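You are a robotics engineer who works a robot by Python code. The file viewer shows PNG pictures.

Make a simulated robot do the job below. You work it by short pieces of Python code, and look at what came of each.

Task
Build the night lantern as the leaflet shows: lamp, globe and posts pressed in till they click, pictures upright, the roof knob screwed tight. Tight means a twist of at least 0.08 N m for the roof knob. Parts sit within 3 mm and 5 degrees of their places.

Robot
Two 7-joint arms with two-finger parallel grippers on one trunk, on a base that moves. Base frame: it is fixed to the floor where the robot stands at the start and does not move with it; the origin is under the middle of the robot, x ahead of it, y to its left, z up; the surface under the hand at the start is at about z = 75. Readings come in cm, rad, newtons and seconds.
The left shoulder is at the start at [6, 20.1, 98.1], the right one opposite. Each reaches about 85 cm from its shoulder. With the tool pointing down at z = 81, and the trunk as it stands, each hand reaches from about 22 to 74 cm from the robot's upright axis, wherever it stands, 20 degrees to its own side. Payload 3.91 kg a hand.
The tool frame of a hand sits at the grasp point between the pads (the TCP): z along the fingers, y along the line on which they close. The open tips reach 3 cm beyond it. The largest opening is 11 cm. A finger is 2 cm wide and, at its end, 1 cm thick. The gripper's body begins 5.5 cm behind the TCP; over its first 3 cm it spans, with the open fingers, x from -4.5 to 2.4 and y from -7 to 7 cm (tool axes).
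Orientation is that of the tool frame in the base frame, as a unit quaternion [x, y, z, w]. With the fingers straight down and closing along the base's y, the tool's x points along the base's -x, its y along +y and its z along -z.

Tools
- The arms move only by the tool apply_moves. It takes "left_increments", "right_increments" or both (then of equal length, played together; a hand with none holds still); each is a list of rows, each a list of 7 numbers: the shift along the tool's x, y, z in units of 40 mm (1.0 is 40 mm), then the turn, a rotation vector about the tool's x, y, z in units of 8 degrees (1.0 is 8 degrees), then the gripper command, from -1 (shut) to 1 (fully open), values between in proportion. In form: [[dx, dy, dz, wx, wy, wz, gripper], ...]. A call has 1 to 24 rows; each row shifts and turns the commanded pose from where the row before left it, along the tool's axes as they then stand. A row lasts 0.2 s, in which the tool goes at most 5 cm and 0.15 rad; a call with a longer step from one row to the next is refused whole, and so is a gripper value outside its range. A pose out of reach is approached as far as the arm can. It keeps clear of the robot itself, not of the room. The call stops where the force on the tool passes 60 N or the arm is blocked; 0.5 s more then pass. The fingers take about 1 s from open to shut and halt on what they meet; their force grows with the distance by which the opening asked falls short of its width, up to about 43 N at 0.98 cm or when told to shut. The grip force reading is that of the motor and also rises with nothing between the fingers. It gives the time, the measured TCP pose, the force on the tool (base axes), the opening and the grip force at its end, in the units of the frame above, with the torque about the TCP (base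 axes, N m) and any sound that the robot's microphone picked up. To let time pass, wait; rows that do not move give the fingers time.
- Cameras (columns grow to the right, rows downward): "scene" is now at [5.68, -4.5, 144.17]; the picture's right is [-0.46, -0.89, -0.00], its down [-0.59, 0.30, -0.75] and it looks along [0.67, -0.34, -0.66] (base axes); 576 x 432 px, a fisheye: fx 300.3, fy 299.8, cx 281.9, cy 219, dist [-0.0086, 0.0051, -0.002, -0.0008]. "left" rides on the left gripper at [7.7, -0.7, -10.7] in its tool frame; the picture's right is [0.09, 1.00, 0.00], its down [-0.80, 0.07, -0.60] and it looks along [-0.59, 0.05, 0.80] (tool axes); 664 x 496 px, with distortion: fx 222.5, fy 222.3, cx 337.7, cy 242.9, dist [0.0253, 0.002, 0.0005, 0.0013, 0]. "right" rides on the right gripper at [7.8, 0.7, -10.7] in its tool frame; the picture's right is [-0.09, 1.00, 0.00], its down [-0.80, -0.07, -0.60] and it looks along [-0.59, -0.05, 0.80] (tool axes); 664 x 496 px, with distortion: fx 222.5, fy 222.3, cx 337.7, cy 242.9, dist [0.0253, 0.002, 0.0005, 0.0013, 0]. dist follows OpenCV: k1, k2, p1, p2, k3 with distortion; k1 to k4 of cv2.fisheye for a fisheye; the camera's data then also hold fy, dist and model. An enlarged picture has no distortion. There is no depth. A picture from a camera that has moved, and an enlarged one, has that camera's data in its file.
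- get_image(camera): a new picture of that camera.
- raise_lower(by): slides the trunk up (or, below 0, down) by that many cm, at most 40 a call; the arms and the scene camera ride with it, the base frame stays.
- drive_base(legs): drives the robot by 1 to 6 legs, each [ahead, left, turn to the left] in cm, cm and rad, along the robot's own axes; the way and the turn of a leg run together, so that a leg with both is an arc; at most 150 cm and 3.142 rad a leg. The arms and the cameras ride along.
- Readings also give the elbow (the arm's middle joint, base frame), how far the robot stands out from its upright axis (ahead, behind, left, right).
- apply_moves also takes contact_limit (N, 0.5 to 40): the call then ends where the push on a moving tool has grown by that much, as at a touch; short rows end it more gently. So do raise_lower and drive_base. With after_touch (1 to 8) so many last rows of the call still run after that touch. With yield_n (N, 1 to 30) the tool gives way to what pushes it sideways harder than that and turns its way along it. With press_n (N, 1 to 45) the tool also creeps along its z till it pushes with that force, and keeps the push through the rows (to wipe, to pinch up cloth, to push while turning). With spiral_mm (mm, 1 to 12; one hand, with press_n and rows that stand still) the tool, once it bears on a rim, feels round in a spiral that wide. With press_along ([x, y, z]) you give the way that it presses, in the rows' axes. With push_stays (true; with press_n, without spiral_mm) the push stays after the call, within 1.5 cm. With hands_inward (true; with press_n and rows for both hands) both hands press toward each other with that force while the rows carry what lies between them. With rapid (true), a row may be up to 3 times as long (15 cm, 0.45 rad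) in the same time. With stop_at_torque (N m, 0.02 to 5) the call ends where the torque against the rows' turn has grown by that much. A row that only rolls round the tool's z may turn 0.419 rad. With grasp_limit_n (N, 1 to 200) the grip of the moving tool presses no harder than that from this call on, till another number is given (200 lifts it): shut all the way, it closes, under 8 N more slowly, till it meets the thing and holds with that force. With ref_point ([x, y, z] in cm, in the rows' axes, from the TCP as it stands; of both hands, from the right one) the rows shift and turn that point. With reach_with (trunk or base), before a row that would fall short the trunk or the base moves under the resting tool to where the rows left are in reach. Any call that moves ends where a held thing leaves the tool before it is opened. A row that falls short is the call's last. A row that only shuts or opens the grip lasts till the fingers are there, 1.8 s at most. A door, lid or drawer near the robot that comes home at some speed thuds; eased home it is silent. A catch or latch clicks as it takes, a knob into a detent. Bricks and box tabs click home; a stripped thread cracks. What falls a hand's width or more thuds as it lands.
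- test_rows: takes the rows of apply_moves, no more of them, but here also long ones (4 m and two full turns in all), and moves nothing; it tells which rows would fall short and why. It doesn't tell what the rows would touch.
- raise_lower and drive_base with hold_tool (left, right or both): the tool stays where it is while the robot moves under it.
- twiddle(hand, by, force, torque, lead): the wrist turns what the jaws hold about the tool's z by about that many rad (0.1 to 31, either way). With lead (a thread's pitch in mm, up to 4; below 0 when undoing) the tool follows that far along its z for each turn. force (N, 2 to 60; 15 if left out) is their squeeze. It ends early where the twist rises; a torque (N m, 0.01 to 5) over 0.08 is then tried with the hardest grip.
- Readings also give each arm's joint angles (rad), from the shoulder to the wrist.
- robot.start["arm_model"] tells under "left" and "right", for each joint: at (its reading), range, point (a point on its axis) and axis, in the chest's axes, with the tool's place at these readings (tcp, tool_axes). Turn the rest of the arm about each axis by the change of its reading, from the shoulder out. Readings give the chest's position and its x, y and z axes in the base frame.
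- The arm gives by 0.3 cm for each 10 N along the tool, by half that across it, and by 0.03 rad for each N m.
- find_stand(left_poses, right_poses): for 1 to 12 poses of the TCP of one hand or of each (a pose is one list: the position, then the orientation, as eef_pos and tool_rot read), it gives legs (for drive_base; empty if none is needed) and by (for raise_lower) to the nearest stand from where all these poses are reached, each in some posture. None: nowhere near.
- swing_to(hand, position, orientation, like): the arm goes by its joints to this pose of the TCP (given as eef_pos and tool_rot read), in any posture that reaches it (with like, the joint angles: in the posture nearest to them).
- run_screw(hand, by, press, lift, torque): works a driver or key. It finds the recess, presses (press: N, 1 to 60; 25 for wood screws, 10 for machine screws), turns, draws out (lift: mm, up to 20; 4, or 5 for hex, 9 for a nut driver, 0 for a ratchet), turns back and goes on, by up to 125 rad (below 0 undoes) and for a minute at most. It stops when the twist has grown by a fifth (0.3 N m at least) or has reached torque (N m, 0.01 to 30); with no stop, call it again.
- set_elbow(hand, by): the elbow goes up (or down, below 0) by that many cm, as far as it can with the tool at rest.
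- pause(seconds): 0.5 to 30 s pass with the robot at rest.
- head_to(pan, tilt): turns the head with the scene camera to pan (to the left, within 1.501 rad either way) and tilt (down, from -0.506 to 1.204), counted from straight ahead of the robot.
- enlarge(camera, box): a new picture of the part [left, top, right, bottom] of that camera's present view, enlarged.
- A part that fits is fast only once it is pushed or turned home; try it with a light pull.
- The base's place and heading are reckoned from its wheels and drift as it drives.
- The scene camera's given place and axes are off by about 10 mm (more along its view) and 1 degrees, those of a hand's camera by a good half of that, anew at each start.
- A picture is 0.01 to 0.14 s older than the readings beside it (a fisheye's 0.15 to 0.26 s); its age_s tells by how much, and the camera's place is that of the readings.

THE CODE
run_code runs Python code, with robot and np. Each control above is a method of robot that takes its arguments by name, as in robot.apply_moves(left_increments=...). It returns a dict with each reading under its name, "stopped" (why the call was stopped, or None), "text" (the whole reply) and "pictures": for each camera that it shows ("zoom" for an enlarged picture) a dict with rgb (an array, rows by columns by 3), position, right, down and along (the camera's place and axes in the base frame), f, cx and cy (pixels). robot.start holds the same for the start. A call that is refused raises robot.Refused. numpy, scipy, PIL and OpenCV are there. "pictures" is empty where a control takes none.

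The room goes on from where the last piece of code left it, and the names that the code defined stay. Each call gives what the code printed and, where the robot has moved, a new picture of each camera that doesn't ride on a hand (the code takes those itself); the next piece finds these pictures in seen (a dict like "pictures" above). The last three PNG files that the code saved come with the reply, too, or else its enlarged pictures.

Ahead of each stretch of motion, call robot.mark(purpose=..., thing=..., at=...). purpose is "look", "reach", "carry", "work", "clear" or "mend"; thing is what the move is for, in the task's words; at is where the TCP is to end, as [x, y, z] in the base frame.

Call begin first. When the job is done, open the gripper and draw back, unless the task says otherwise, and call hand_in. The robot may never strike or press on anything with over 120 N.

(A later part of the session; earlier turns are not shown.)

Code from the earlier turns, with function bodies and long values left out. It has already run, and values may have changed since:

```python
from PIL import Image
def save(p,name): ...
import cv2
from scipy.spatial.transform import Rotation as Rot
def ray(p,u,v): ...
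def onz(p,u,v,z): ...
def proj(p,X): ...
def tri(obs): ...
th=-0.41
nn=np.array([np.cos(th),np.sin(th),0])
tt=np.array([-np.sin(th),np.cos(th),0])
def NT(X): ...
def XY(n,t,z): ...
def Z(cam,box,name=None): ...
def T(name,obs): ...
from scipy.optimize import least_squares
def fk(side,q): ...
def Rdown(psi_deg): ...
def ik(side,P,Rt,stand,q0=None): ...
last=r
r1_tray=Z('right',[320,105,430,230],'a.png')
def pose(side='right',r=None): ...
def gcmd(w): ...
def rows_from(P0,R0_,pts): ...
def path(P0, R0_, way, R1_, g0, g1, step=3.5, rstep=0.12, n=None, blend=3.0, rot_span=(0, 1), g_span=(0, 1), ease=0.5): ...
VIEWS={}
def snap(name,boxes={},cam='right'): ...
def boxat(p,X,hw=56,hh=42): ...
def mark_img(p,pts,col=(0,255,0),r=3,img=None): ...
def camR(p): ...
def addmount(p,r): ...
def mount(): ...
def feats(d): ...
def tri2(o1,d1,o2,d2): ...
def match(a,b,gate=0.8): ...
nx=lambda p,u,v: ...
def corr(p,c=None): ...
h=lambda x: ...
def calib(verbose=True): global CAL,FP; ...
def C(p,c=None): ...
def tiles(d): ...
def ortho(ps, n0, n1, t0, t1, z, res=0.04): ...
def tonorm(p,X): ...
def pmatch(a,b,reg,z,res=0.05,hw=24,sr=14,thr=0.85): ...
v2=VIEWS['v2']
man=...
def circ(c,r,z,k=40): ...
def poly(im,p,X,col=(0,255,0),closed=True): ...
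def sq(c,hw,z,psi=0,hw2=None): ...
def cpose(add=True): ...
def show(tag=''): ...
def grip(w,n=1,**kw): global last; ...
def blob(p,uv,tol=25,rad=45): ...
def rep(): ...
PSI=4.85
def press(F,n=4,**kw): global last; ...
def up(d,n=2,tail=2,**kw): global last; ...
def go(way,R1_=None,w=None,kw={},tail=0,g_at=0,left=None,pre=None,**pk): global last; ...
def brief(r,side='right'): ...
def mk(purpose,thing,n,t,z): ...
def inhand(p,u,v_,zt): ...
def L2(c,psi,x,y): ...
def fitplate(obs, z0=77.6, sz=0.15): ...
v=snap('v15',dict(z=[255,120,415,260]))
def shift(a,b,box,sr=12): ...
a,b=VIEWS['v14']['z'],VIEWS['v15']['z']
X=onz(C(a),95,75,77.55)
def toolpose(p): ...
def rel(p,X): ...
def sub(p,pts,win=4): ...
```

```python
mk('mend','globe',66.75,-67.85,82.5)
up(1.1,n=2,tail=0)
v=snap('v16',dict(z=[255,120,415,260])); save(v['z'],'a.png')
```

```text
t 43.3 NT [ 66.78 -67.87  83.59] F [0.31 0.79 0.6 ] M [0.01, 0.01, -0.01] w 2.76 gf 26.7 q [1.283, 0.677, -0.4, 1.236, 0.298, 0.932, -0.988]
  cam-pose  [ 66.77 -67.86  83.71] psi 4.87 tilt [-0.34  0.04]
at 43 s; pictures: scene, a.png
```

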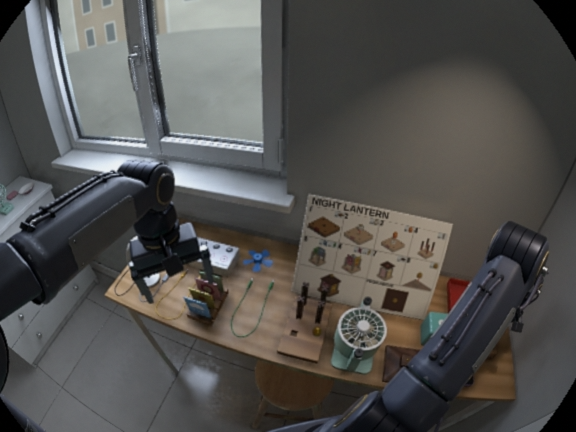

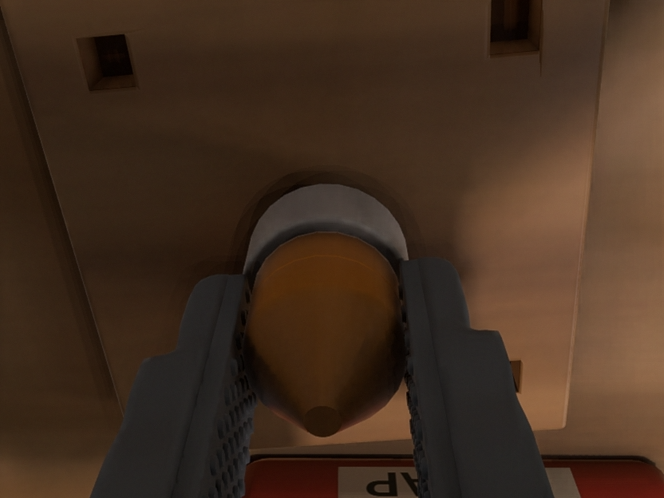

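```python
p=VIEWS['v16']['z']; pts=[(78,39),(125,34),(137,86),(90,91),(541,51),(490,55),(522,361),(519,392)]
xy=[(-4.5,-4.5),(-4.5,-3.5),(-3.5,-3.5),(-3.5,-4.5),(-3.5,4.5),(-3.5,3.5),(3.5,4.5),(4.5,4.5)]
q=fitplate([(p,*a,*b,0) for a,b in zip(pts,xy)],77.6); print('plate centre in tool',rel(p,XY(q[0],q[1],q[3])))
# circle of the lamp's lower rim, in the hand
pz=Z('right',[285,150,385,225],'a.png')
P,Rm=toolpose(p); im=p['rgb'].astype(np.uint8).copy()
for zt,col in ((3.3,(0,255,0)),(4.9,(255,0,0))):
    poly(im,p,[P+Rm@np.array([0.1+1.7*np.cos(a),-0.05+1.7*np.sin(a),zt]) for a in np.linspace(0,6.28,40)],col)
Image.fromarray(im).save('b.png')
```

```text
plate [ 66.52 -67.91   4.79  77.7 ] res [-2.17 -1.38  1.08 -1.11  1.2   1.38 -0.48  0.83  0.12  0.78 -0.21  1.25 -0.06 -2.13  0.7  -0.04  0.65]
plate centre in tool [ 0.22 -0.04  6.01]
at 43 s; pictures: a.png, b.png
```

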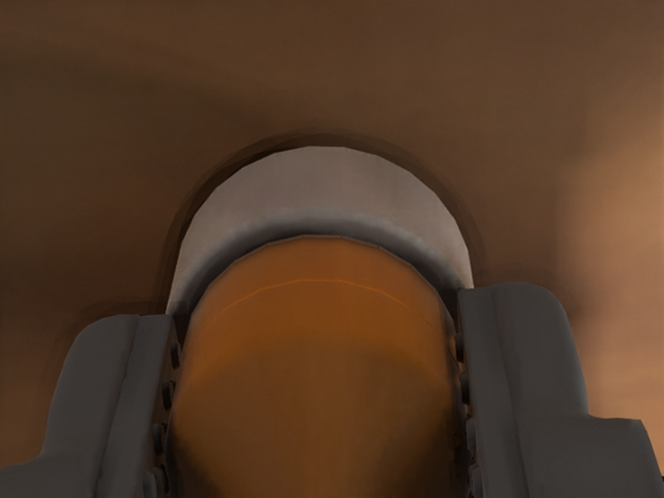

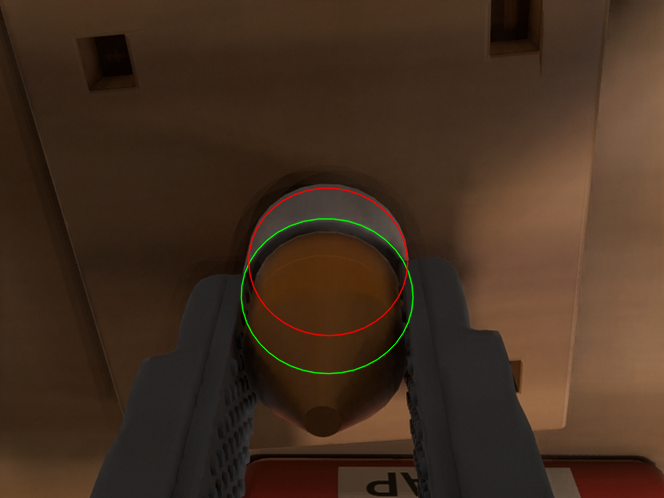

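```python
up(-1.2,n=3,tail=0,contact_limit=6)
if NT(cpose()[0])[2]<82.85:
    press(20,5)
v=snap('v17',dict(z=[255,120,415,260])); save(v['z'],'a.png')
```

```text
t 44.4 NT [ 66.73 -67.82  82.47] F [ 0.62 -0.93  2.4 ] M [0.0, -0.05, 0.0] w 2.76 gf 27.0 q [1.292, 0.696, -0.391, 1.241, 0.307, 0.904, -0.997]
  cam-pose  [ 66.71 -67.89  82.46] psi 4.85 tilt [-0.13 -0.  ]
t 45.5 NT [ 66.73 -67.83  82.46] F [ 0.18  2.59 20.3 ] M [0.15, 0.0, -0.01] w 2.76 gf 27.1 q [1.295, 0.702, -0.389, 1.234, 0.307, 0.904, -0.997]
  cam-pose  [ 66.7  -67.9   82.46] psi 4.86 tilt [-0.01 -0.03]
at 46 s; pictures: scene, a.png
```

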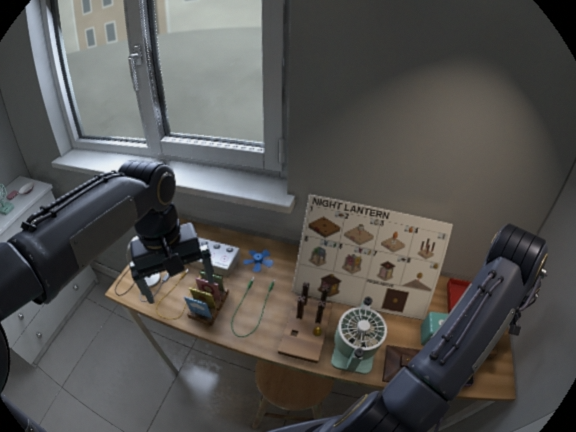

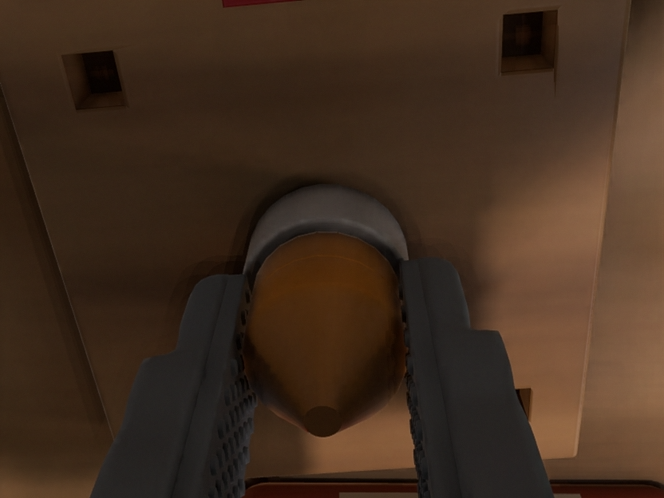

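```python
up(0.3,n=1,tail=2)
v=snap('v18',dict(z=[255,120,415,260])); a,b=VIEWS['v17']['z'],v['z']
print('holeFR',shift(a,b,(50,35,140,115)),'holeBL',shift(a,b,(522,375,545,430)))
```

```text
t 46.2 NT [ 66.75 -67.81  82.4 ] F [-2.81  2.7  15.  ] M [0.1, 0.02, -0.01] w 2.76 gf 27.1 q [1.295, 0.703, -0.389, 1.229, 0.307, 0.911, -0.995]
  cam-pose  [ 66.86 -67.92  82.37] psi 4.74 tilt [-0.2  -0.08]
holeFR (array([ 1.46, -1.4 ]), np.float32(0.99771905)) holeBL (array([ 0.89, -0.16]), np.float32(0.98924994))
at 46 s; pictures: scene, 181_zoom.png
```

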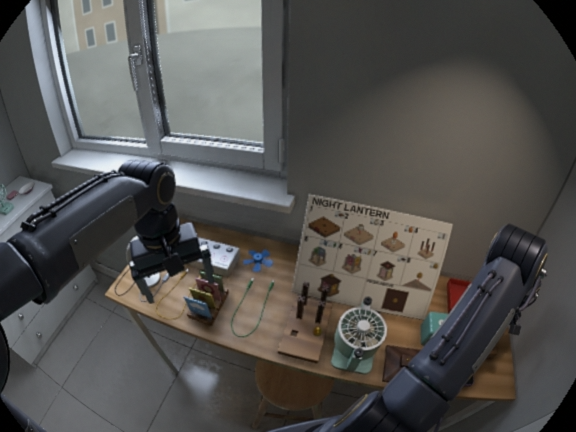

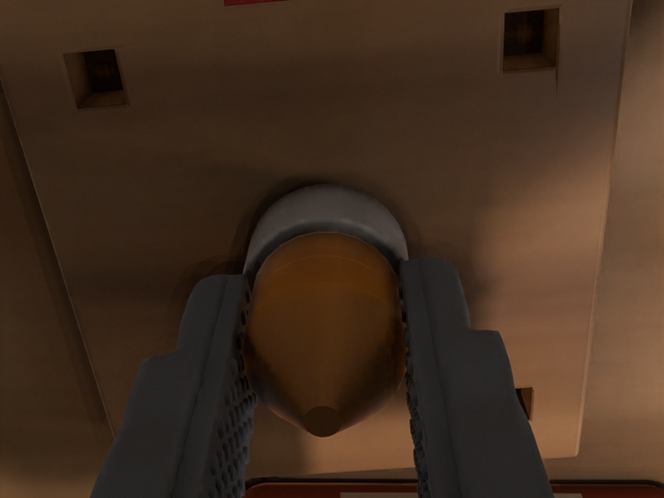

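```python
up(0.62,n=2,tail=2)
v=snap('v19',dict(z=[255,120,415,260])); a,b=VIEWS['v17']['z'],v['z']
print('holeFR',shift(a,b,(50,35,140,115)),'holeBL',shift(a,b,(522,375,545,430)))
```

```text
t 47.1 NT [ 66.77 -67.82  82.41] F [-0.83  1.16  3.4 ] M [0.05, -0.03, -0.01] w 2.76 gf 27.2 q [1.293, 0.7, -0.389, 1.232, 0.305, 0.911, -0.995]
  cam-pose  [ 66.86 -67.92  82.38] psi 4.73 tilt [-0.26  0.02]
holeFR (array([ 1.44, -1.78]), np.float32(0.9980403)) holeBL (array([ 0.73, -0.68]), np.float32(0.985878))
at 47 s; pictures: scene, 186_zoom.png
```

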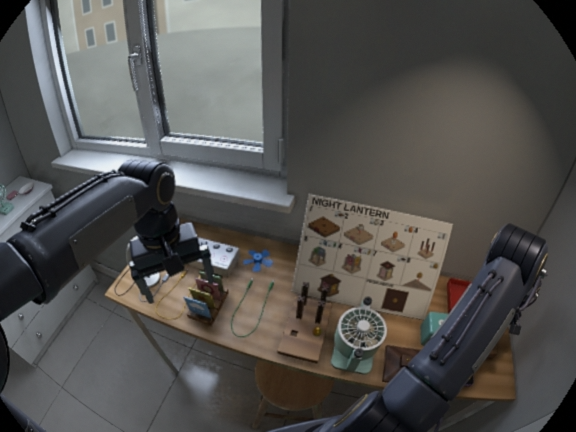

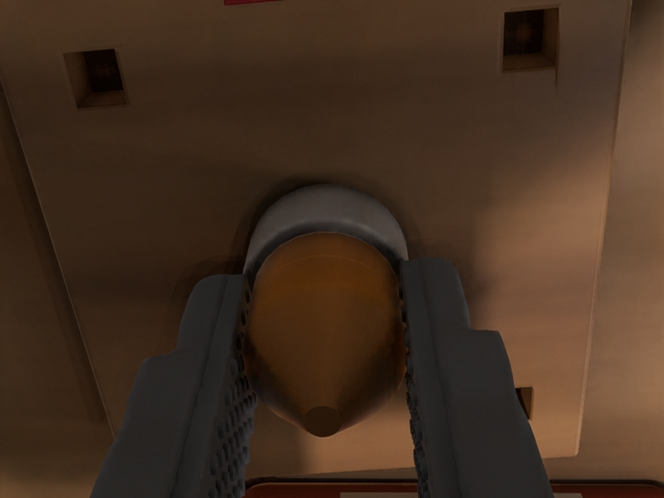

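```python
up(0.45,n=1,tail=2)
v=snap('v20',dict(z=[255,120,415,260])); a,b=VIEWS['v17']['z'],v['z']
print('holeFR',shift(a,b,(50,35,140,115)),'holeBL',shift(a,b,(522,375,545,430)))
```

```text
t 47.8 NT [ 66.76 -67.78  82.76] F [-1.26  0.65  0.3 ] M [0.04, 0.0, -0.01] w 2.76 gf 27.5 q [1.292, 0.693, -0.391, 1.232, 0.302, 0.918, -0.993]
  cam-pose  [ 66.8  -67.99  82.87] psi 4.79 tilt [-0.26  0.01]
holeFR (array([ 5.56, -8.11]), np.float32(0.99775386)) holeBL (array([-2.51, -9.54]), np.float32(0.9613791))
at 48 s; pictures: scene, 191_zoom.png
```

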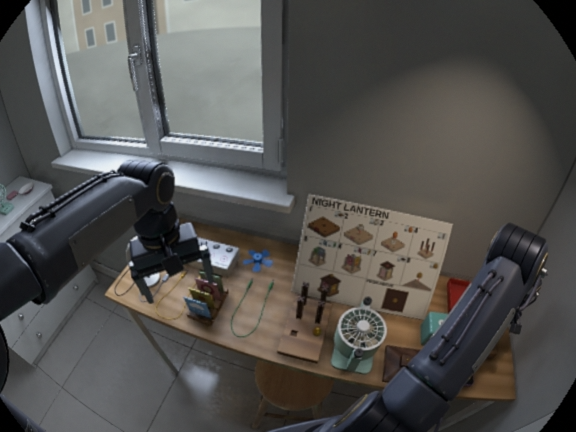

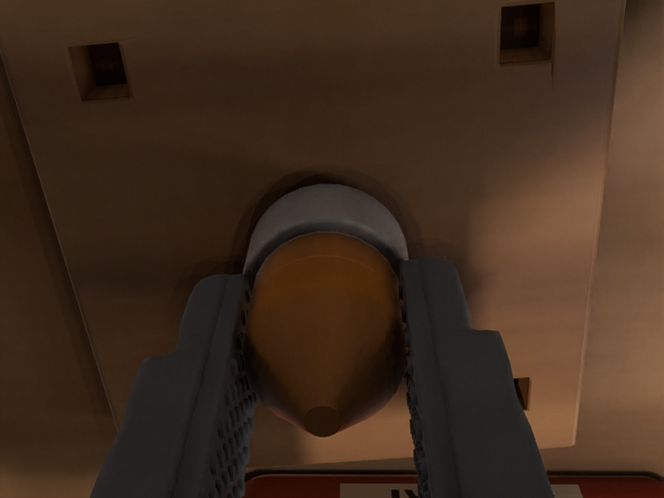

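```python
up(2.7,n=3,tail=0)
v=snap('v21',dict(z=[255,105,415,260])); save(v['z'],'a.png')
```

```text
t 48.9 NT [ 66.58 -67.87  85.37] F [-0.09 -0.04 -0.9 ] M [0.04, -0.01, 0.02] w 2.76 gf 27.0 q [1.279, 0.639, -0.403, 1.244, 0.284, 0.958, -0.986]
  cam-pose  [ 66.67 -67.77  85.38] psi 4.87 tilt [-0.17 -0.07]
at 49 s; pictures: scene, a.png
```

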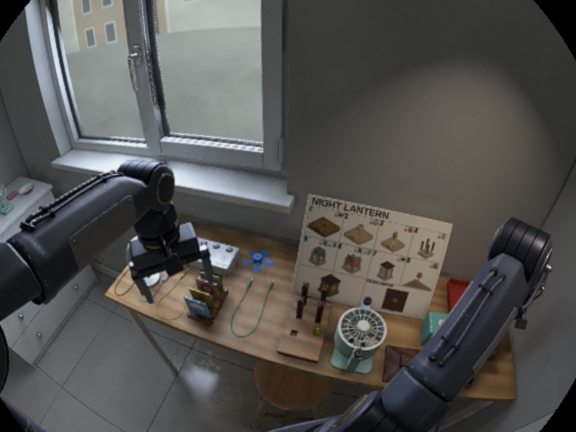

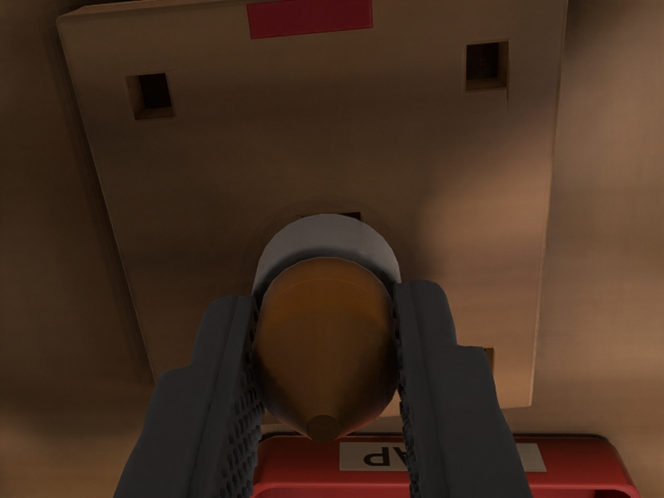

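```python
up(-3.0,n=6,tail=0,contact_limit=6)
if NT(cpose()[0])[2]<82.85:
    press(20,5)
v=snap('v22',dict(z=[255,120,415,260])); save(v['z'],'a.png')
```

```text
t 50.4 NT [ 66.71 -67.95  82.59] F [0.73 1.08 1.7 ] M [-0.06, -0.05, 0.0] w 2.76 gf 26.7 q [1.295, 0.693, -0.386, 1.241, 0.302, 0.906, -0.995]
  cam-pose  [ 66.69 -67.7   82.61] psi 4.96 tilt [-0.12 -0.11]
t 51.6 NT [ 66.76 -67.87  82.43] F [-0.63  3.21 19.8 ] M [0.18, 0.02, -0.03] w 2.76 gf 27.2 q [1.299, 0.703, -0.384, 1.23, 0.304, 0.908, -0.995]
  cam-pose  [ 66.68 -67.86  82.45] psi 4.97 tilt [-0.08 -0.05]
at 52 s; pictures: scene, a.png
```

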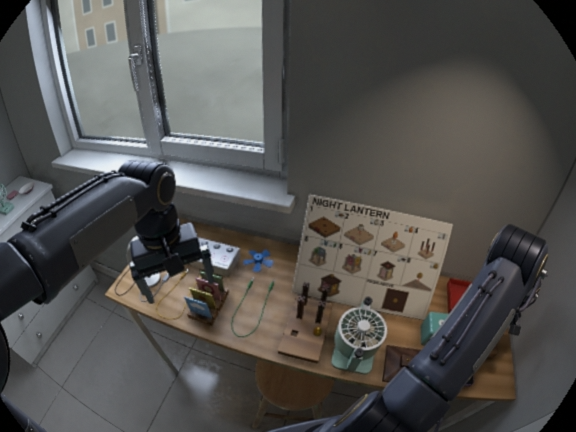

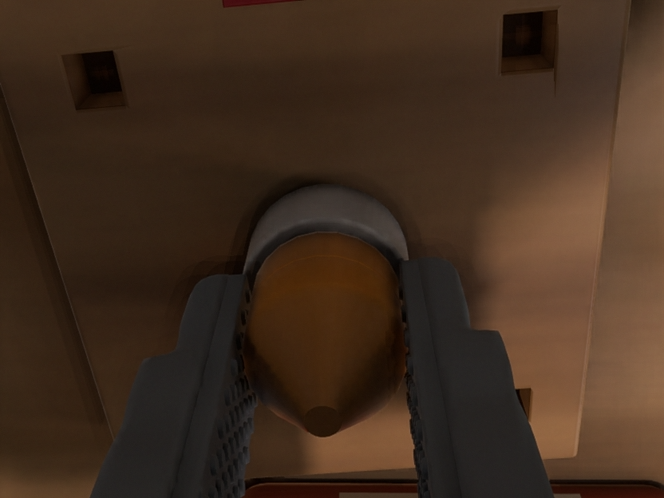

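```python
press(33,6,grasp_limit_n=200)
v=snap('v23',dict(z=[255,120,415,260])); save(v['z'],'a.png')
```

```text
t 53.0 NT [ 66.75 -67.89  82.42] F [-2.56  3.14 31.8 ] M [0.21, 0.09, -0.03] w 2.73 gf 42.2 q [1.299, 0.705, -0.382, 1.229, 0.305, 0.904, -0.995]
  cam-pose  [ 66.71 -67.88  82.39] psi 4.96 tilt [ 0.13 -0.22]
at 53 s; pictures: scene, a.png
```

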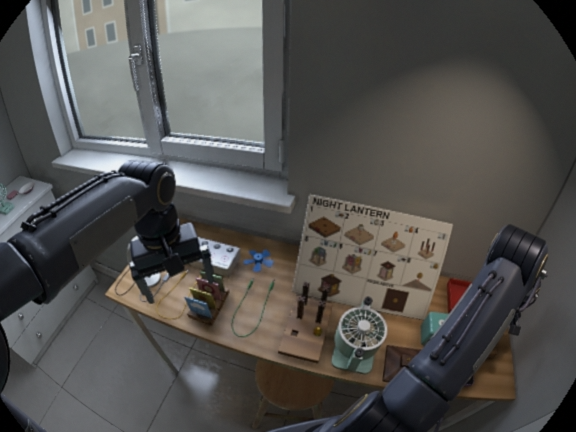

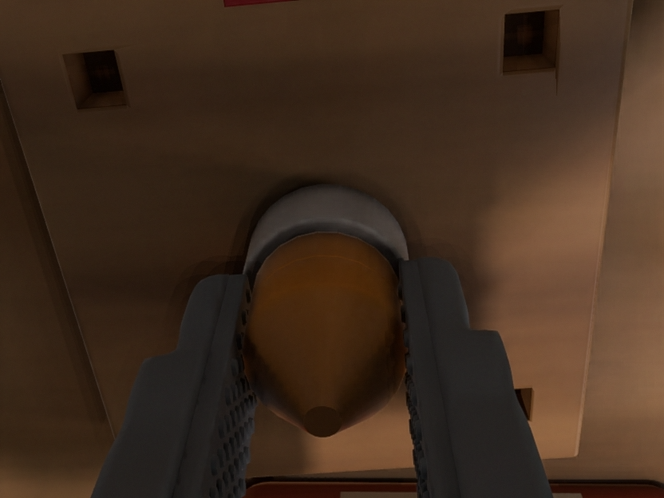

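```python
mk('mend','lamp',66.6,-67.88,80.7)
up(0.5,n=2,tail=0,contact_limit=4)
if abs(last['right_force'][2])<6:
    P,Rm=cpose(); p=NT(P)
    go([XY(p[0]-0.15,p[1]-0.03,80.85)],None,pre=4.6,n=3)
v=snap('v24',dict(z=[255,120,415,260])); save(v['z'],'a.png')
```

```text
t 53.9 NT [ 66.76 -67.92  82.45] F [0.24 1.2  0.2 ] M [0.02, -0.07, 0.01] w 2.73 gf 42.0 q [1.3, 0.696, -0.38, 1.237, 0.302, 0.908, -0.997]
    ["stopped in row 2 (right hand): the force on the tool changed by as much as was asked; the commanded pose now lies on the row's line, as far along as the tool got"]
  cam-pose  [ 66.71 -67.85  82.47] psi 4.95 tilt [0.05 0.06]
t 55.5 NT [ 66.28 -67.94  80.59] F [-0.18 -0.08  0.4 ] M [-0.02, -0.01, 0.0] w 4.67 gf 0.1 q [1.312, 0.726, -0.372, 1.243, 0.311, 0.873, -1.007]
  cam-pose  [ 66.43 -67.97  80.69] psi 4.85 tilt [-0.26  0.12]
at 56 s; pictures: scene, a.png
```

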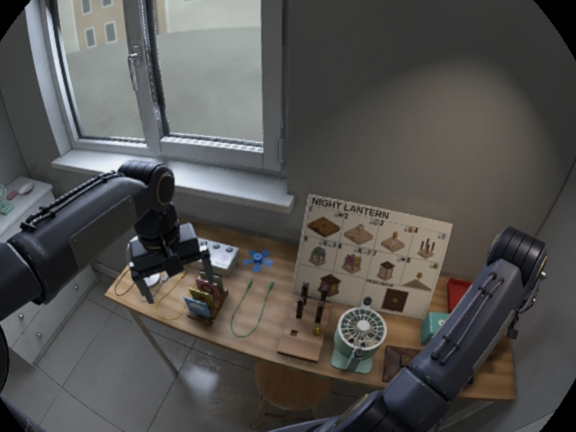

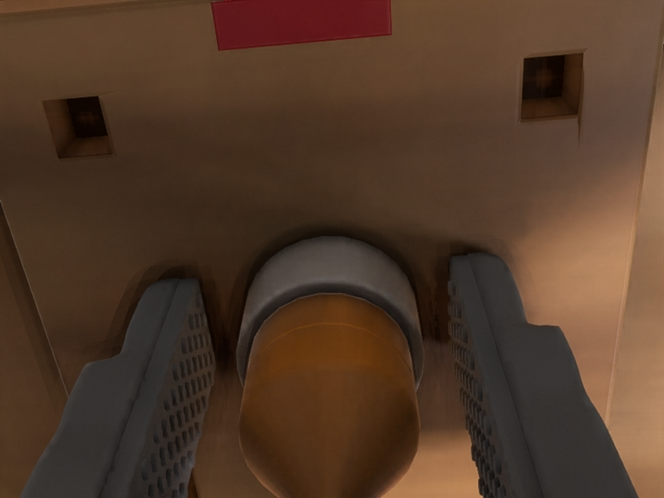

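```python
grip(0); press(20,5)
v=snap('v25',dict(z=[255,120,415,260])); save(v['z'],'a.png')
```

```text
t 56.6 NT [ 66.47 -67.81  80.69] F [-1.2   1.77 -0.1 ] M [0.06, -0.04, 0.03] w 3.22 gf 43.6 q [1.309, 0.728, -0.372, 1.241, 0.309, 0.876, -1.004]
    ['heard: snap']
  cam-pose  [ 66.46 -67.86  80.71] psi 4.98 tilt [-0.25  0.19]
t 57.8 NT [ 66.47 -67.81  80.69] F [-3.65  4.63 18.4 ] M [0.18, -0.03, 0.03] w 3.22 gf 42.8 q [1.312, 0.735, -0.37, 1.23, 0.311, 0.88, -1.004]
  cam-pose  [ 66.46 -67.87  80.7 ] psi 4.98 tilt [-0.2   0.17]
at 58 s; pictures: scene, a.png
```

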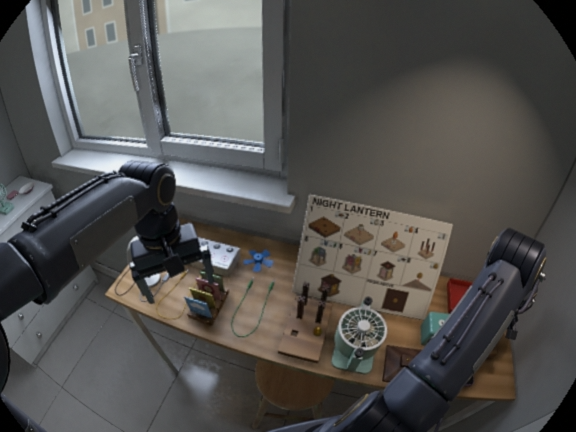

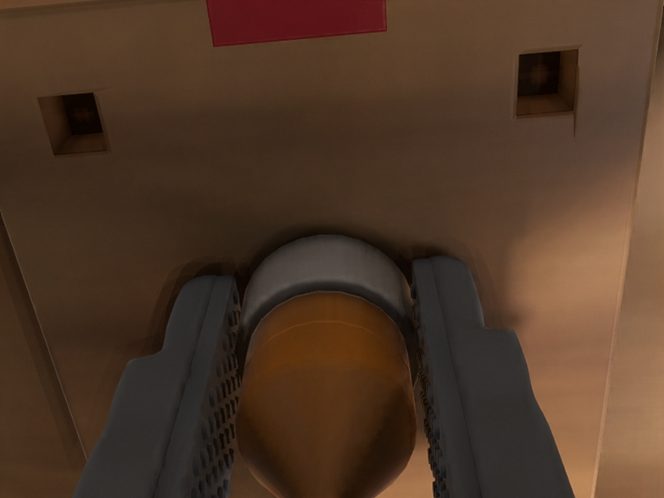

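```python
up(0.5,n=2,tail=0,contact_limit=4)
v=snap('v26',dict(z=[255,120,415,260]))
up(0.15,n=1,tail=2)
v=snap('v27',dict(z=[255,120,415,260])); a,b=VIEWS['v26']['z'],v['z']
print('holeFR',shift(a,b,(25,80,120,165)),'holeFL',shift(a,b,(500,35,590,130)))
```

```text
t 58.7 NT [ 66.47 -67.81  80.69] F [-1.86  2.03 -0.5 ] M [0.08, -0.02, 0.02] w 3.22 gf 43.2 q [1.311, 0.728, -0.37, 1.241, 0.307, 0.876, -1.002]
    ["stopped in row 2 (right hand): the force on the tool changed by as much as was asked; the commanded pose now lies on the row's line, as far along as the tool got"]
  cam-pose  [ 66.46 -67.86  80.7 ] psi 4.98 tilt [-0.26  0.18]
t 59.4 NT [ 66.47 -67.81  80.69] F [-0.89  0.05 -3.9 ] M [0.02, -0.06, 0.01] w 3.22 gf 42.8 q [1.311, 0.726, -0.37, 1.243, 0.307, 0.874, -1.002]
  cam-pose  [ 66.46 -67.86  80.7 ] psi 4.98 tilt [-0.26  0.17]
holeFR (array([ 0.03, -0.04]), np.float32(0.99979085)) holeFL (array([0.  , 0.02]), np.float32(0.99990636))
at 59 s; pictures: scene, 230_zoom.png, 234_zoom.png
```

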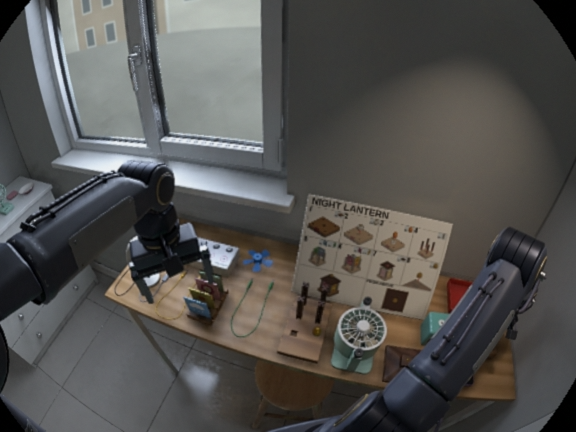

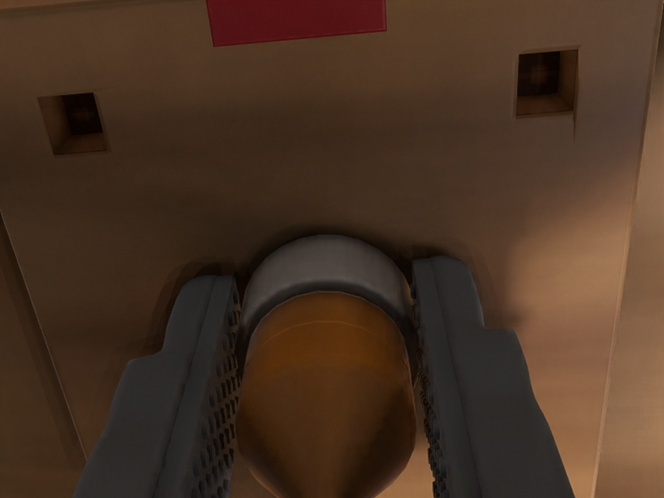

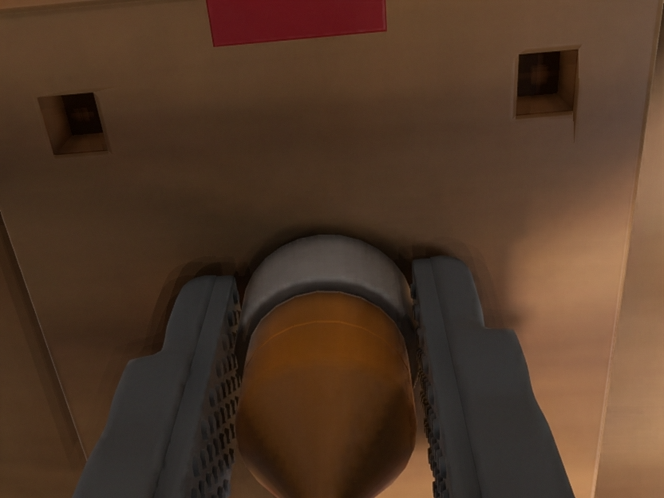

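```python
POST={}
for (a,k,b),nm in zip(man[3:],'FR FL BR BL'.split()): POST[nm]=NT(T(nm,[(C(r1_tray),*a),(C(v2[k]),*b)]))
mk('clear','lamp',66.46,-67.86,80.7); grip(4.8)
v=snap('v28',dict(z=[255,120,415,260])); save(v['z'],'c.png')
n_,t_,z_=POST['FR']; mk('reach','post',n_,t_,z_)
go([XY(66.46,-67.86,93),XY(n_,t_,93),XY(n_,t_,89.8)],Rdown(2.2),w=3.2,g_at=5,step=4.3,blend=5,rot_span=(0.2,0.85))
v=snap('v29',dict(z=[280,140,400,250])); save(v['z'],'a.png')
```

```text
FR [ 49.44 -40.61  85.7 ] NT [ 61.53 -17.53  85.7 ] [0.02 0.02]
FL [ 51.39 -35.52  85.7 ] NT [ 61.29 -12.09  85.7 ] [0.01 0.01]
BR [ 54.19 -42.39  85.68] NT [ 66.6  -17.27  85.68] [0.01 0.01]
BL [ 56.15 -37.33  85.69] NT [ 66.37 -11.85  85.69] [0.03 0.03]
t 60.2 NT [ 66.57 -67.91  80.87] F [-0.36 -0.92  0.6 ] M [-0.01, 0.01, -0.03] w 4.83 gf 0.1 q [1.306, 0.723, -0.374, 1.244, 0.304, 0.869, -0.998]
  cam-pose  [ 66.43 -67.91  80.84] psi 4.96 tilt [-0.19 -0.35]
t 64.4 NT [ 61.75 -17.59  90.01] F [-0.71 -0.63 -0.4 ] M [0.01, -0.02, 0.01] w 3.23 gf 0.1 q [0.103, 0.421, -0.262, 1.897, -0.333, 0.744, 0.651]
  cam-pose  [ 61.85 -17.5   90.08] psi 2.31 tilt [ 0.14 -0.  ]
at 64 s; pictures: scene, c.png, a.png
```

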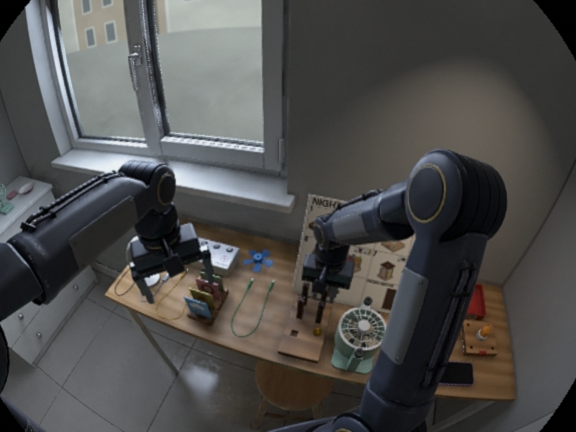

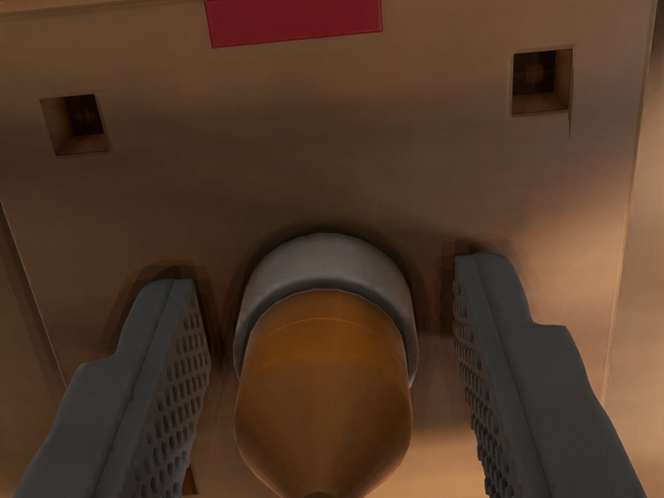

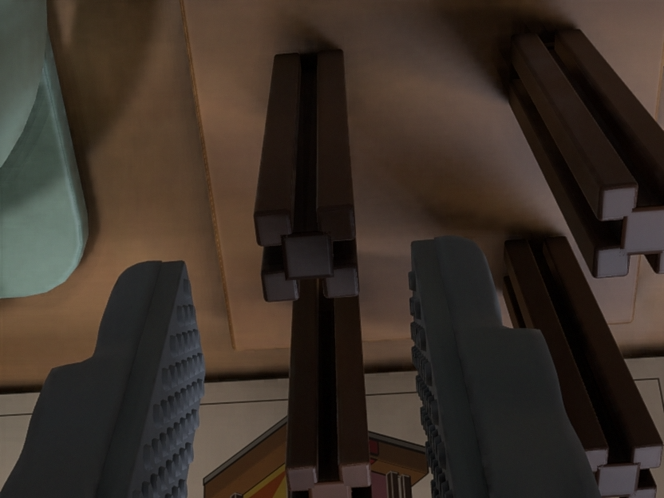

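```python
p=VIEWS['v29']['z']
obs=[(254,216,-1,-1,1),(354,209,-1,1,1),(358,296,1,1,1),(265,302,1,-1,1),(275,54,-1,-1,0),(343,50,-1,1,0)]
def f(q):
    return np.r_[np.concatenate([proj(C(p),XY(*L2(q[:2],q[2],x*q[3],y*q[3]),q[4] if top else q[5]))[0]-[u,v_] for u,v_,x,y,top in obs])/1.5,(q[4]-85.75)/0.1,(q[5]-76.45)/0.15]
s=least_squares(f,[61.5,-17.5,2.2,0.78,85.7,76.4]); print(s.x,s.fun, rel(p,XY(s.x[0],s.x[1],s.x[4])))
print('core',[NT(onz(C(p),u,v_,s.x[4])) for u,v_ in [(284,235),(331,232),(332,275),(287,278)]],'slot',[NT(onz(C(p),u,v_,s.x[4])) for u,v_ in [(291,214),(318,212)]])
```

```text
[ 61.7  -17.48   1.53   0.78  85.68  76.54] [ 0.74 -0.47 -0.6  -0.14 -0.15  0.59  0.13  0.46  0.06  0.05 -0.22 -0.56 -0.67  0.63] [0.16 0.02 4.39]
core [array([ 61.29, -17.85,  85.68]), array([ 61.28, -17.09,  85.68]), array([ 62.04, -17.1 ,  85.68]), array([ 62.06, -17.85,  85.68])] slot [array([ 60.94, -17.71,  85.68]), array([ 60.93, -17.28,  85.68])]
at 64 s; pictures: none, as the robot has not moved
```

```python
go([XY(61.7,-17.48,85.75)],Rdown(2.2),n=4)
v=snap('v30',dict(z=[280,130,400,270]))
grip(0)
v=snap('v31',dict(z=[280,130,400,270],b=[285,140,396,223])); save(v['z'],'a.png'); save(v['b'],'b.png')
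```

```text
t 65.6 NT [ 61.56 -17.59  85.78] F [-1.02  0.1   0.  ] M [-0.03, 0.0, -0.01] w 3.23 gf 0.1 q [0.133, 0.524, -0.272, 1.92, -0.339, 0.613, 0.658]
  cam-pose  [ 61.49 -17.56  85.69] psi 2.33 tilt [-0.07 -0.02]
t 66.4 NT [ 61.58 -17.62  85.8 ] F [-0.07  0.41 -0.2 ] M [0.04, -0.04, -0.02] w 1.53 gf 43.1 q [0.134, 0.524, -0.271, 1.918, -0.337, 0.614, 0.656]
  cam-pose  [ 61.52 -17.59  85.72] psi 2.32 tilt [-0.12 -0.02]
at 66 s; pictures: scene, a.png, b.png
```

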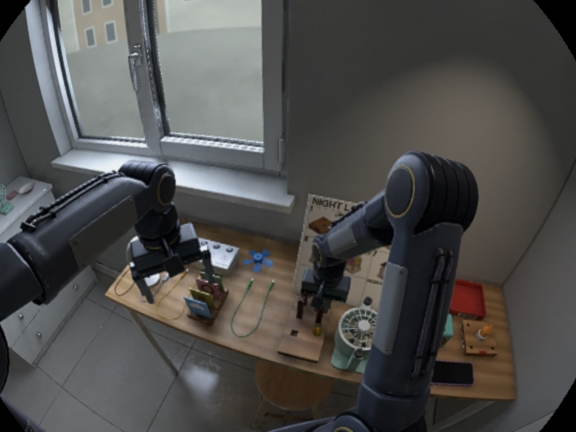

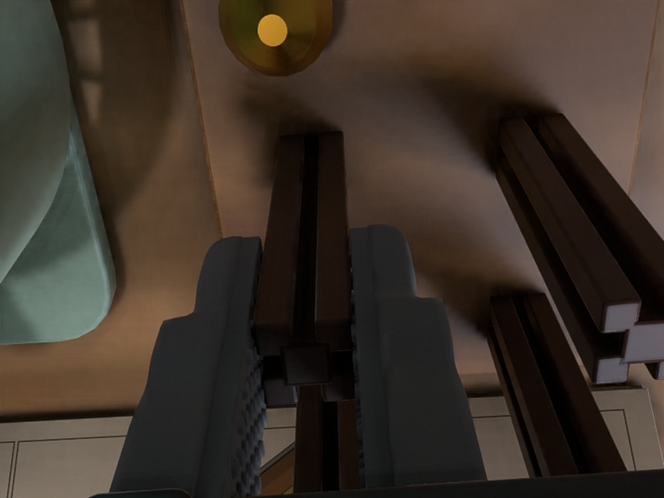

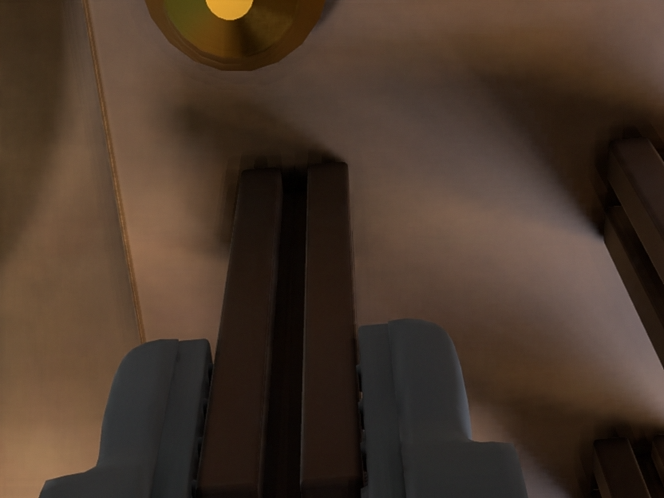

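```python
CEN=np.array([66.5,-67.9])
HOLE={'BR':(4,-4),'BL':(4,4),'FR':(-4,-4),'FL':(-4,4)}
def carry_post(hole,zh=90.0,zc=97.5):
    P,Rm=cpose(); p=NT(P); h_=L2(CEN,PSI,*HOLE[hole]); mk('carry','post',*h_,86.8)
    go([XY(p[0],p[1],zc+0.5),XY(*h_,zc+0.5),XY(*h_,zh)],Rdown(PSI),step=4.4,blend=4,rot_span=(0.2,0.85))
carry_post('BR')
v=snap('v32',dict(z=[270,100,440,230],b=[285,140,396,223])); save(v['z'],'a.png'); save(v['b'],'b.png')
```

```text
t 71.2 NT [ 70.52 -71.57  89.54] F [0.42 0.29 0.  ] M [-0.02, -0.05, -0.01] w 1.52 gf 43.0 q [1.299, 0.733, -0.492, 0.909, 0.367, 1.211, -0.977]
  cam-pose  [ 70.54 -71.67  89.56] psi 4.51 tilt [0.17 0.11]
at 71 s; pictures: scene, a.png, b.png
```

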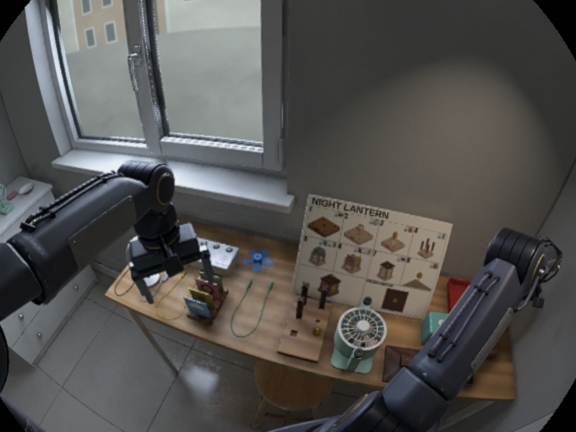

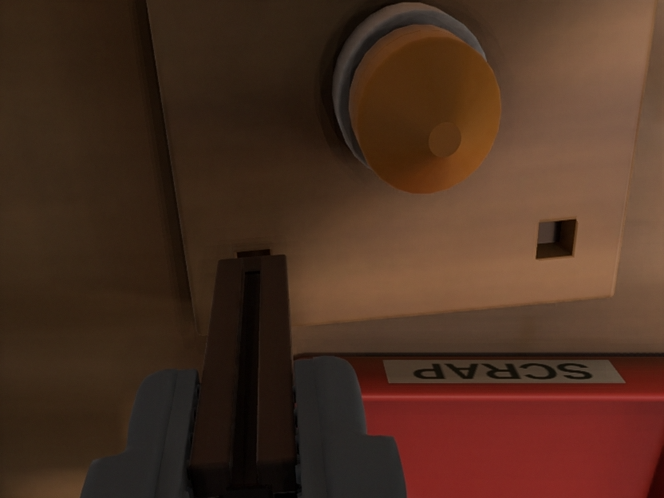

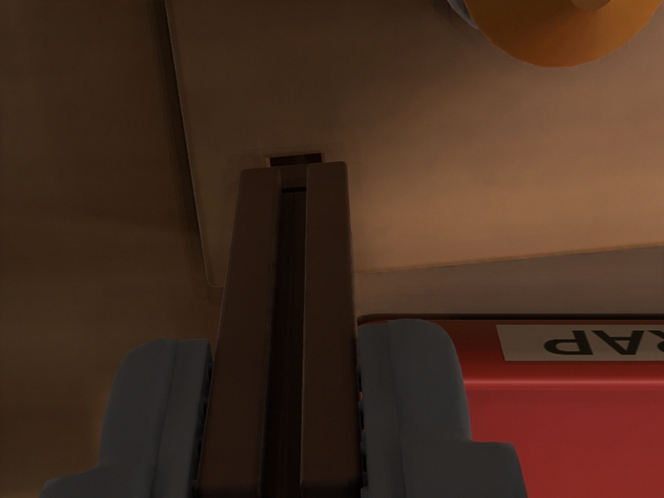

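```python
def bright(p,name,box=None,k=2,gam=0.55):
    im=p['rgb'].astype(np.float32)/255; im=(np.clip(im,0,1)**gam*255).astype(np.uint8)
    if box: im=cv2.resize(im[box[1]:box[3],box[0]:box[2]],None,fx=k,fy=k,interpolation=cv2.INTER_CUBIC)
    Image.fromarray(im).save(name)
v=VIEWS['v32']; pb,pz=v['b'],v['z']
bright(pb,'a.png',(214,120,380,245),4)
v['f']=Z('right',[265,40,455,180]); bright(v['f'],'b.png')
def post_in_hand(p,a,b,zt=9.2,hw=0.78):
    A,B=inhand(p,*a,zt),inhand(p,*b,zt); d=B-A
    print('post front edge w %.2f yaw %.2f'%(np.linalg.norm(d),np.degrees(np.arctan2(d[0],d[1]))))
    return (A+B)/2-np.array([hw,0,0])
ph=post_in_hand(pb,(241,170),(347,162)); print(ph)
q=fitplate([(pb,266,158,3.5,-4.5,0),(pb,325,153,3.5,-3.5,0),(pz,538,222,3.5,3.5,0),(pz,577,218,3.5,4.5,0),(pz,574,255,4.5,4.5,0),(pz,535,259,4.5,3.5,0)],77.5,0.1)
P,Rm=toolpose(pb); print('post',NT(P+Rm@ph),'hole',L2(q[:2],q[2],4,-4), 'edge',NT(onz(C(pb),295.5,155.5,77.5)))
```

```text
post front edge w 1.60 yaw -0.45
[-0.04 -0.02  9.2 ]
plate [ 66.77 -68.11   5.54  77.45] res [ 0.05  0.28 -0.48 -0.19  0.48 -0.44  0.42 -0.43 -0.67  0.53  0.18  0.37 -0.48]
post [ 70.61 -71.67  80.36] hole [ 71.13 -71.7 ] edge [ 70.62 -71.74  77.5 ]
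at 71 s; pictures: a.png, b.png
```

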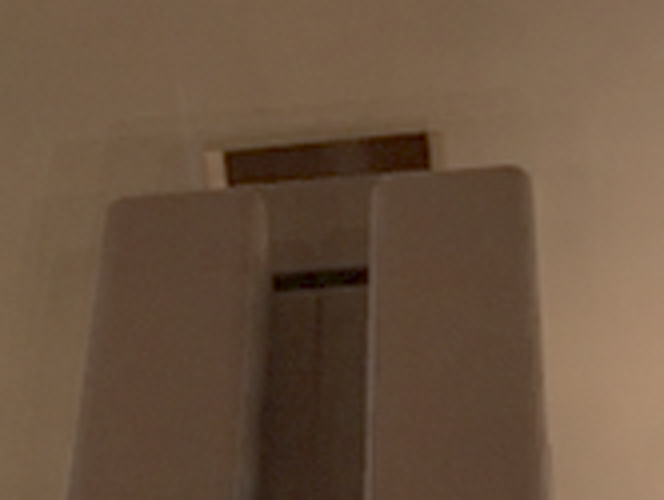

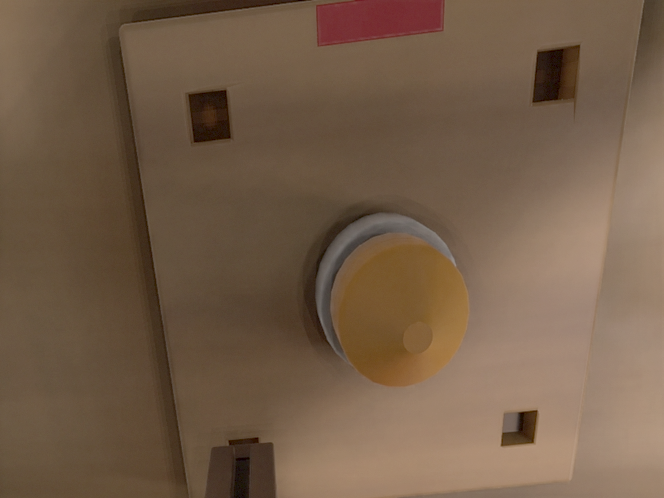

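```python
pf=v['f']
def holeobs(p,name,pts):
    x,y=HOLE[name]; cs=[(-.5,-.5),(-.5,.5),(.5,.5),(.5,-.5)]
    return [(p,*a,x+c[0],y+c[1],0) for a,c in zip(pts,cs) if a is not None]
ob=holeobs(pf,'FR',[(188,94),(228,90),(232,138),(193,143)])+holeobs(pf,'FL',[(537,51),(580,45),(576,99),(532,104)])+holeobs(pf,'BL',[(504,412),(538,410),(535,443),(501,446)])+holeobs(pb,'BR',[(265,157.5),(324,152.5),None,None])
q=fitplate(ob,77.5,0.15); print('hole',L2(q[:2],q[2],4,-4))
def fit6(obs):
    def f(q):
        Rq=Rot.from_rotvec(np.radians(q[4])*nn+np.radians(q[5])*tt).as_matrix()
        return np.concatenate([(proj(C(p),XY(q[0],q[1],q[3])+Rq@XY(*L2((0,0),q[2],x*1.0,y*1.0),dz))[0]-[u,v_])/p['f']/0.0015 for p,u,v_,x,y,dz in obs])
    s=least_squares(f,[66.6,-67.9,4.85,77.5,0,0]); print('6dof',s.x,'rms',s.fun.std()); return s.x
fit6(ob)
print('globe tip',[NT(onz(C(pf),418,337,z)) for z in (83.0,83.2,83.4)])
```

```text
plate [ 66.75 -68.08   5.27  77.41] res [-2.08 -0.96  0.48 -2.05  1.23  2.53 -1.01  2.49  0.13 -1.1   2.   -0.72 -0.33  1.08 -0.05  1.24 -0.64 -0.07  0.53 -1.32 -0.47  0.21 -0.85  0.45
  0.71 -0.86  0.18 -1.19 -0.6 ]
hole [ 71.1 -71.7]
6dof [ 66.75 -68.08   5.21  77.4   -0.19  -1.1 ] rms 1.0924819670472685
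globe tip [array([ 66.73, -68.05,  83.  ]), array([ 66.69, -68.09,  83.2 ]), array([ 66.65, -68.13,  83.4 ])]
at 71 s; pictures: none, as the robot has not moved
```

```python
def toplate(X,q):
    d=NT(X)[:2]-q[:2]; a=np.radians(q[2]); return np.array([d[0]*np.cos(a)+d[1]*np.sin(a),-d[0]*np.sin(a)+d[1]*np.cos(a)])
print('red',[toplate(onz(C(pf),*a,q[3]),q) for a in [(317,5),(319,46),(443,31)]],'outline',[toplate(onz(C(pf),*a,q[3]),q) for a in [(120,25),(571,480)]],toplate(onz(C(pb),207,286,q[3]),q))
from scipy.ndimage import map_coordinates, gaussian_filter
def rect_edges(x0,x1,y0,y1,dz=0,k=5):
    E=[]
    for a,b in [((x0,y0),(x0,y1)),((x0,y1),(x1,y1)),((x1,y1),(x1,y0)),((x1,y0),(x0,y0))]:
        a,b=np.array([*a,dz]),np.array([*b,dz])
        for s in np.linspace(.15,.85,k): E.append((a+(b-a)*s,(b-a)/np.linalg.norm(b-a)))
    return E
def edgefit(ps,E,model,q0,prior,srs=(14,6,3),name=None,minmag=1.0):
    # E: (point, tangent) in the model's frame; model(q,X)->world
    q=np.array(q0,float); Xm=np.array([e[0] for e in E]); Tm=np.array([e[1] for e in E])
    ims=[[gaussian_filter((np.clip(p['rgb'][...,c].astype(float),0,255)/255)**0.55*255,1.0) for c in range(3)] for p in ps]; cps=[C(p) for p in ps]
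    for sr in srs:
        O=[]
        for p,im in zip(cps,ims):
            uv=proj(p,model(q,Xm)); tv=proj(p,model(q,Xm+0.05*Tm))-uv; tv/=np.linalg.norm(tv,axis=1)[:,None]; nv=np.c_[-tv[:,1],tv[:,0]]
            H,W_=im[0].shape; ok=(uv[:,0]>sr+4)&(uv[:,0]<W_-sr-5)&(uv[:,1]>sr+4)&(uv[:,1]<H-sr-5)
            ss=np.arange(-sr-1,sr+1.01,0.5); g=0
            for ch in im:
                pr=0
                for a in (-2,0,2):
                    Pp=uv[:,None]+ss[None,:,None]*nv[:,None]+a*tv[:,None]; pr=pr+map_coordinates(ch,[Pp[...,1],Pp[...,0]],order=1,mode='nearest')/3
                g=g+(pr[:,2:]-pr[:,:-2])**2
            g=np.sqrt(g/3); s2=ss[1:-1]; gw=g*np.exp(-0.5*(s2/(0.9*sr))**2); k=gw.argmax(1); ii=np.arange(len(k))
            ok&=(k>0)&(k<len(s2)-1)&(g[ii,k]>minmag); kk=np.clip(k,1,len(s2)-2)
            a_,b_,c_=g[ii,kk-1],g[ii,kk],g[ii,kk+1]; dd=np.clip(0.5*(a_-c_)/np.minimum(a_+c_-2*b_,-1e-6),-1,1)*0.5
            O.append((p,ok,uv+(s2[kk]+dd)[:,None]*nv,nv))
        def f(q): return np.r_[np.concatenate([((proj(p,model(q,Xm[ok]))-t_[ok])*nv[ok]).sum(1) for p,ok,t_,nv in O if ok.any()]),prior(q)]
        s=least_squares(f,q,loss='cauchy',f_scale=max(0.8,sr/5)); q=s.x
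    print('edgefit',q,'n',len(s.fun),'inl',(abs(s.fun)<1).sum())
    if name:
        outs=[]
        for p,(cp,ok,t_,nv) in zip(ps,O):
            im=((p['rgb']/255.)**0.55*255).astype(np.uint8)
            for u,v_ in proj(cp,model(q,Xm)): cv2.circle(im,(int(u*16),int(v_*16)),16,(0,255,0),-1,cv2.LINE_AA,4)
            outs.append(im)
        Image.fromarray(np.hstack(outs)).save(name)
    return q
def pmodel(q,X):
    a=th+np.radians(q[2]); Rz=Rot.from_euler('z',a).as_matrix(); return X@Rz.T+XY(q[0],q[1],q[3])
def plateE(holes,red=True):
    E=[]
    for hname in holes:
        x,y=HOLE[hname]; E+=rect_edges(x-.49,x+.49,y-.49,y+.49)
    if red: E+=rect_edges(-5.6,-4.8,-1.4,1.4,0.02,7)
    return E
qq=edgefit([pf],plateE(['FR','FL','BL'],False),pmodel,q,lambda q:[(q[3]-77.45)/0.1],name='b.png')
P,Rm=cpose(); p=NT(P)
go([XY(p[0]+0.5,p[1]-0.03,88.5)],Rdown(5.2),n=2)
v=snap('v33',dict(f=[265,40,455,190],b=[285,140,396,223])); bright(v['f'],'a.png')
```

```text
red [array([-5.73, -1.4 ]), array([-5.03, -1.39]), array([-5.02,  1.37])] outline [array([-5.81, -5.77]), array([5.74, 5.74])] [ 5.75 -5.86]
edgefit [ 66.75 -68.11   5.36  77.45] n 61 inl 43
t 71.8 NT [ 70.95 -71.71  88.5 ] F [-0.36 -0.92  0.4 ] M [0.03, 0.02, 0.01] w 1.52 gf 42.8 q [1.304, 0.763, -0.485, 0.887, 0.368, 1.208, -0.979]
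  cam-pose  [ 70.9  -71.58  88.64] psi 5.12 tilt [-0.06  0.11]
at 72 s; pictures: scene, b.png, a.png
```

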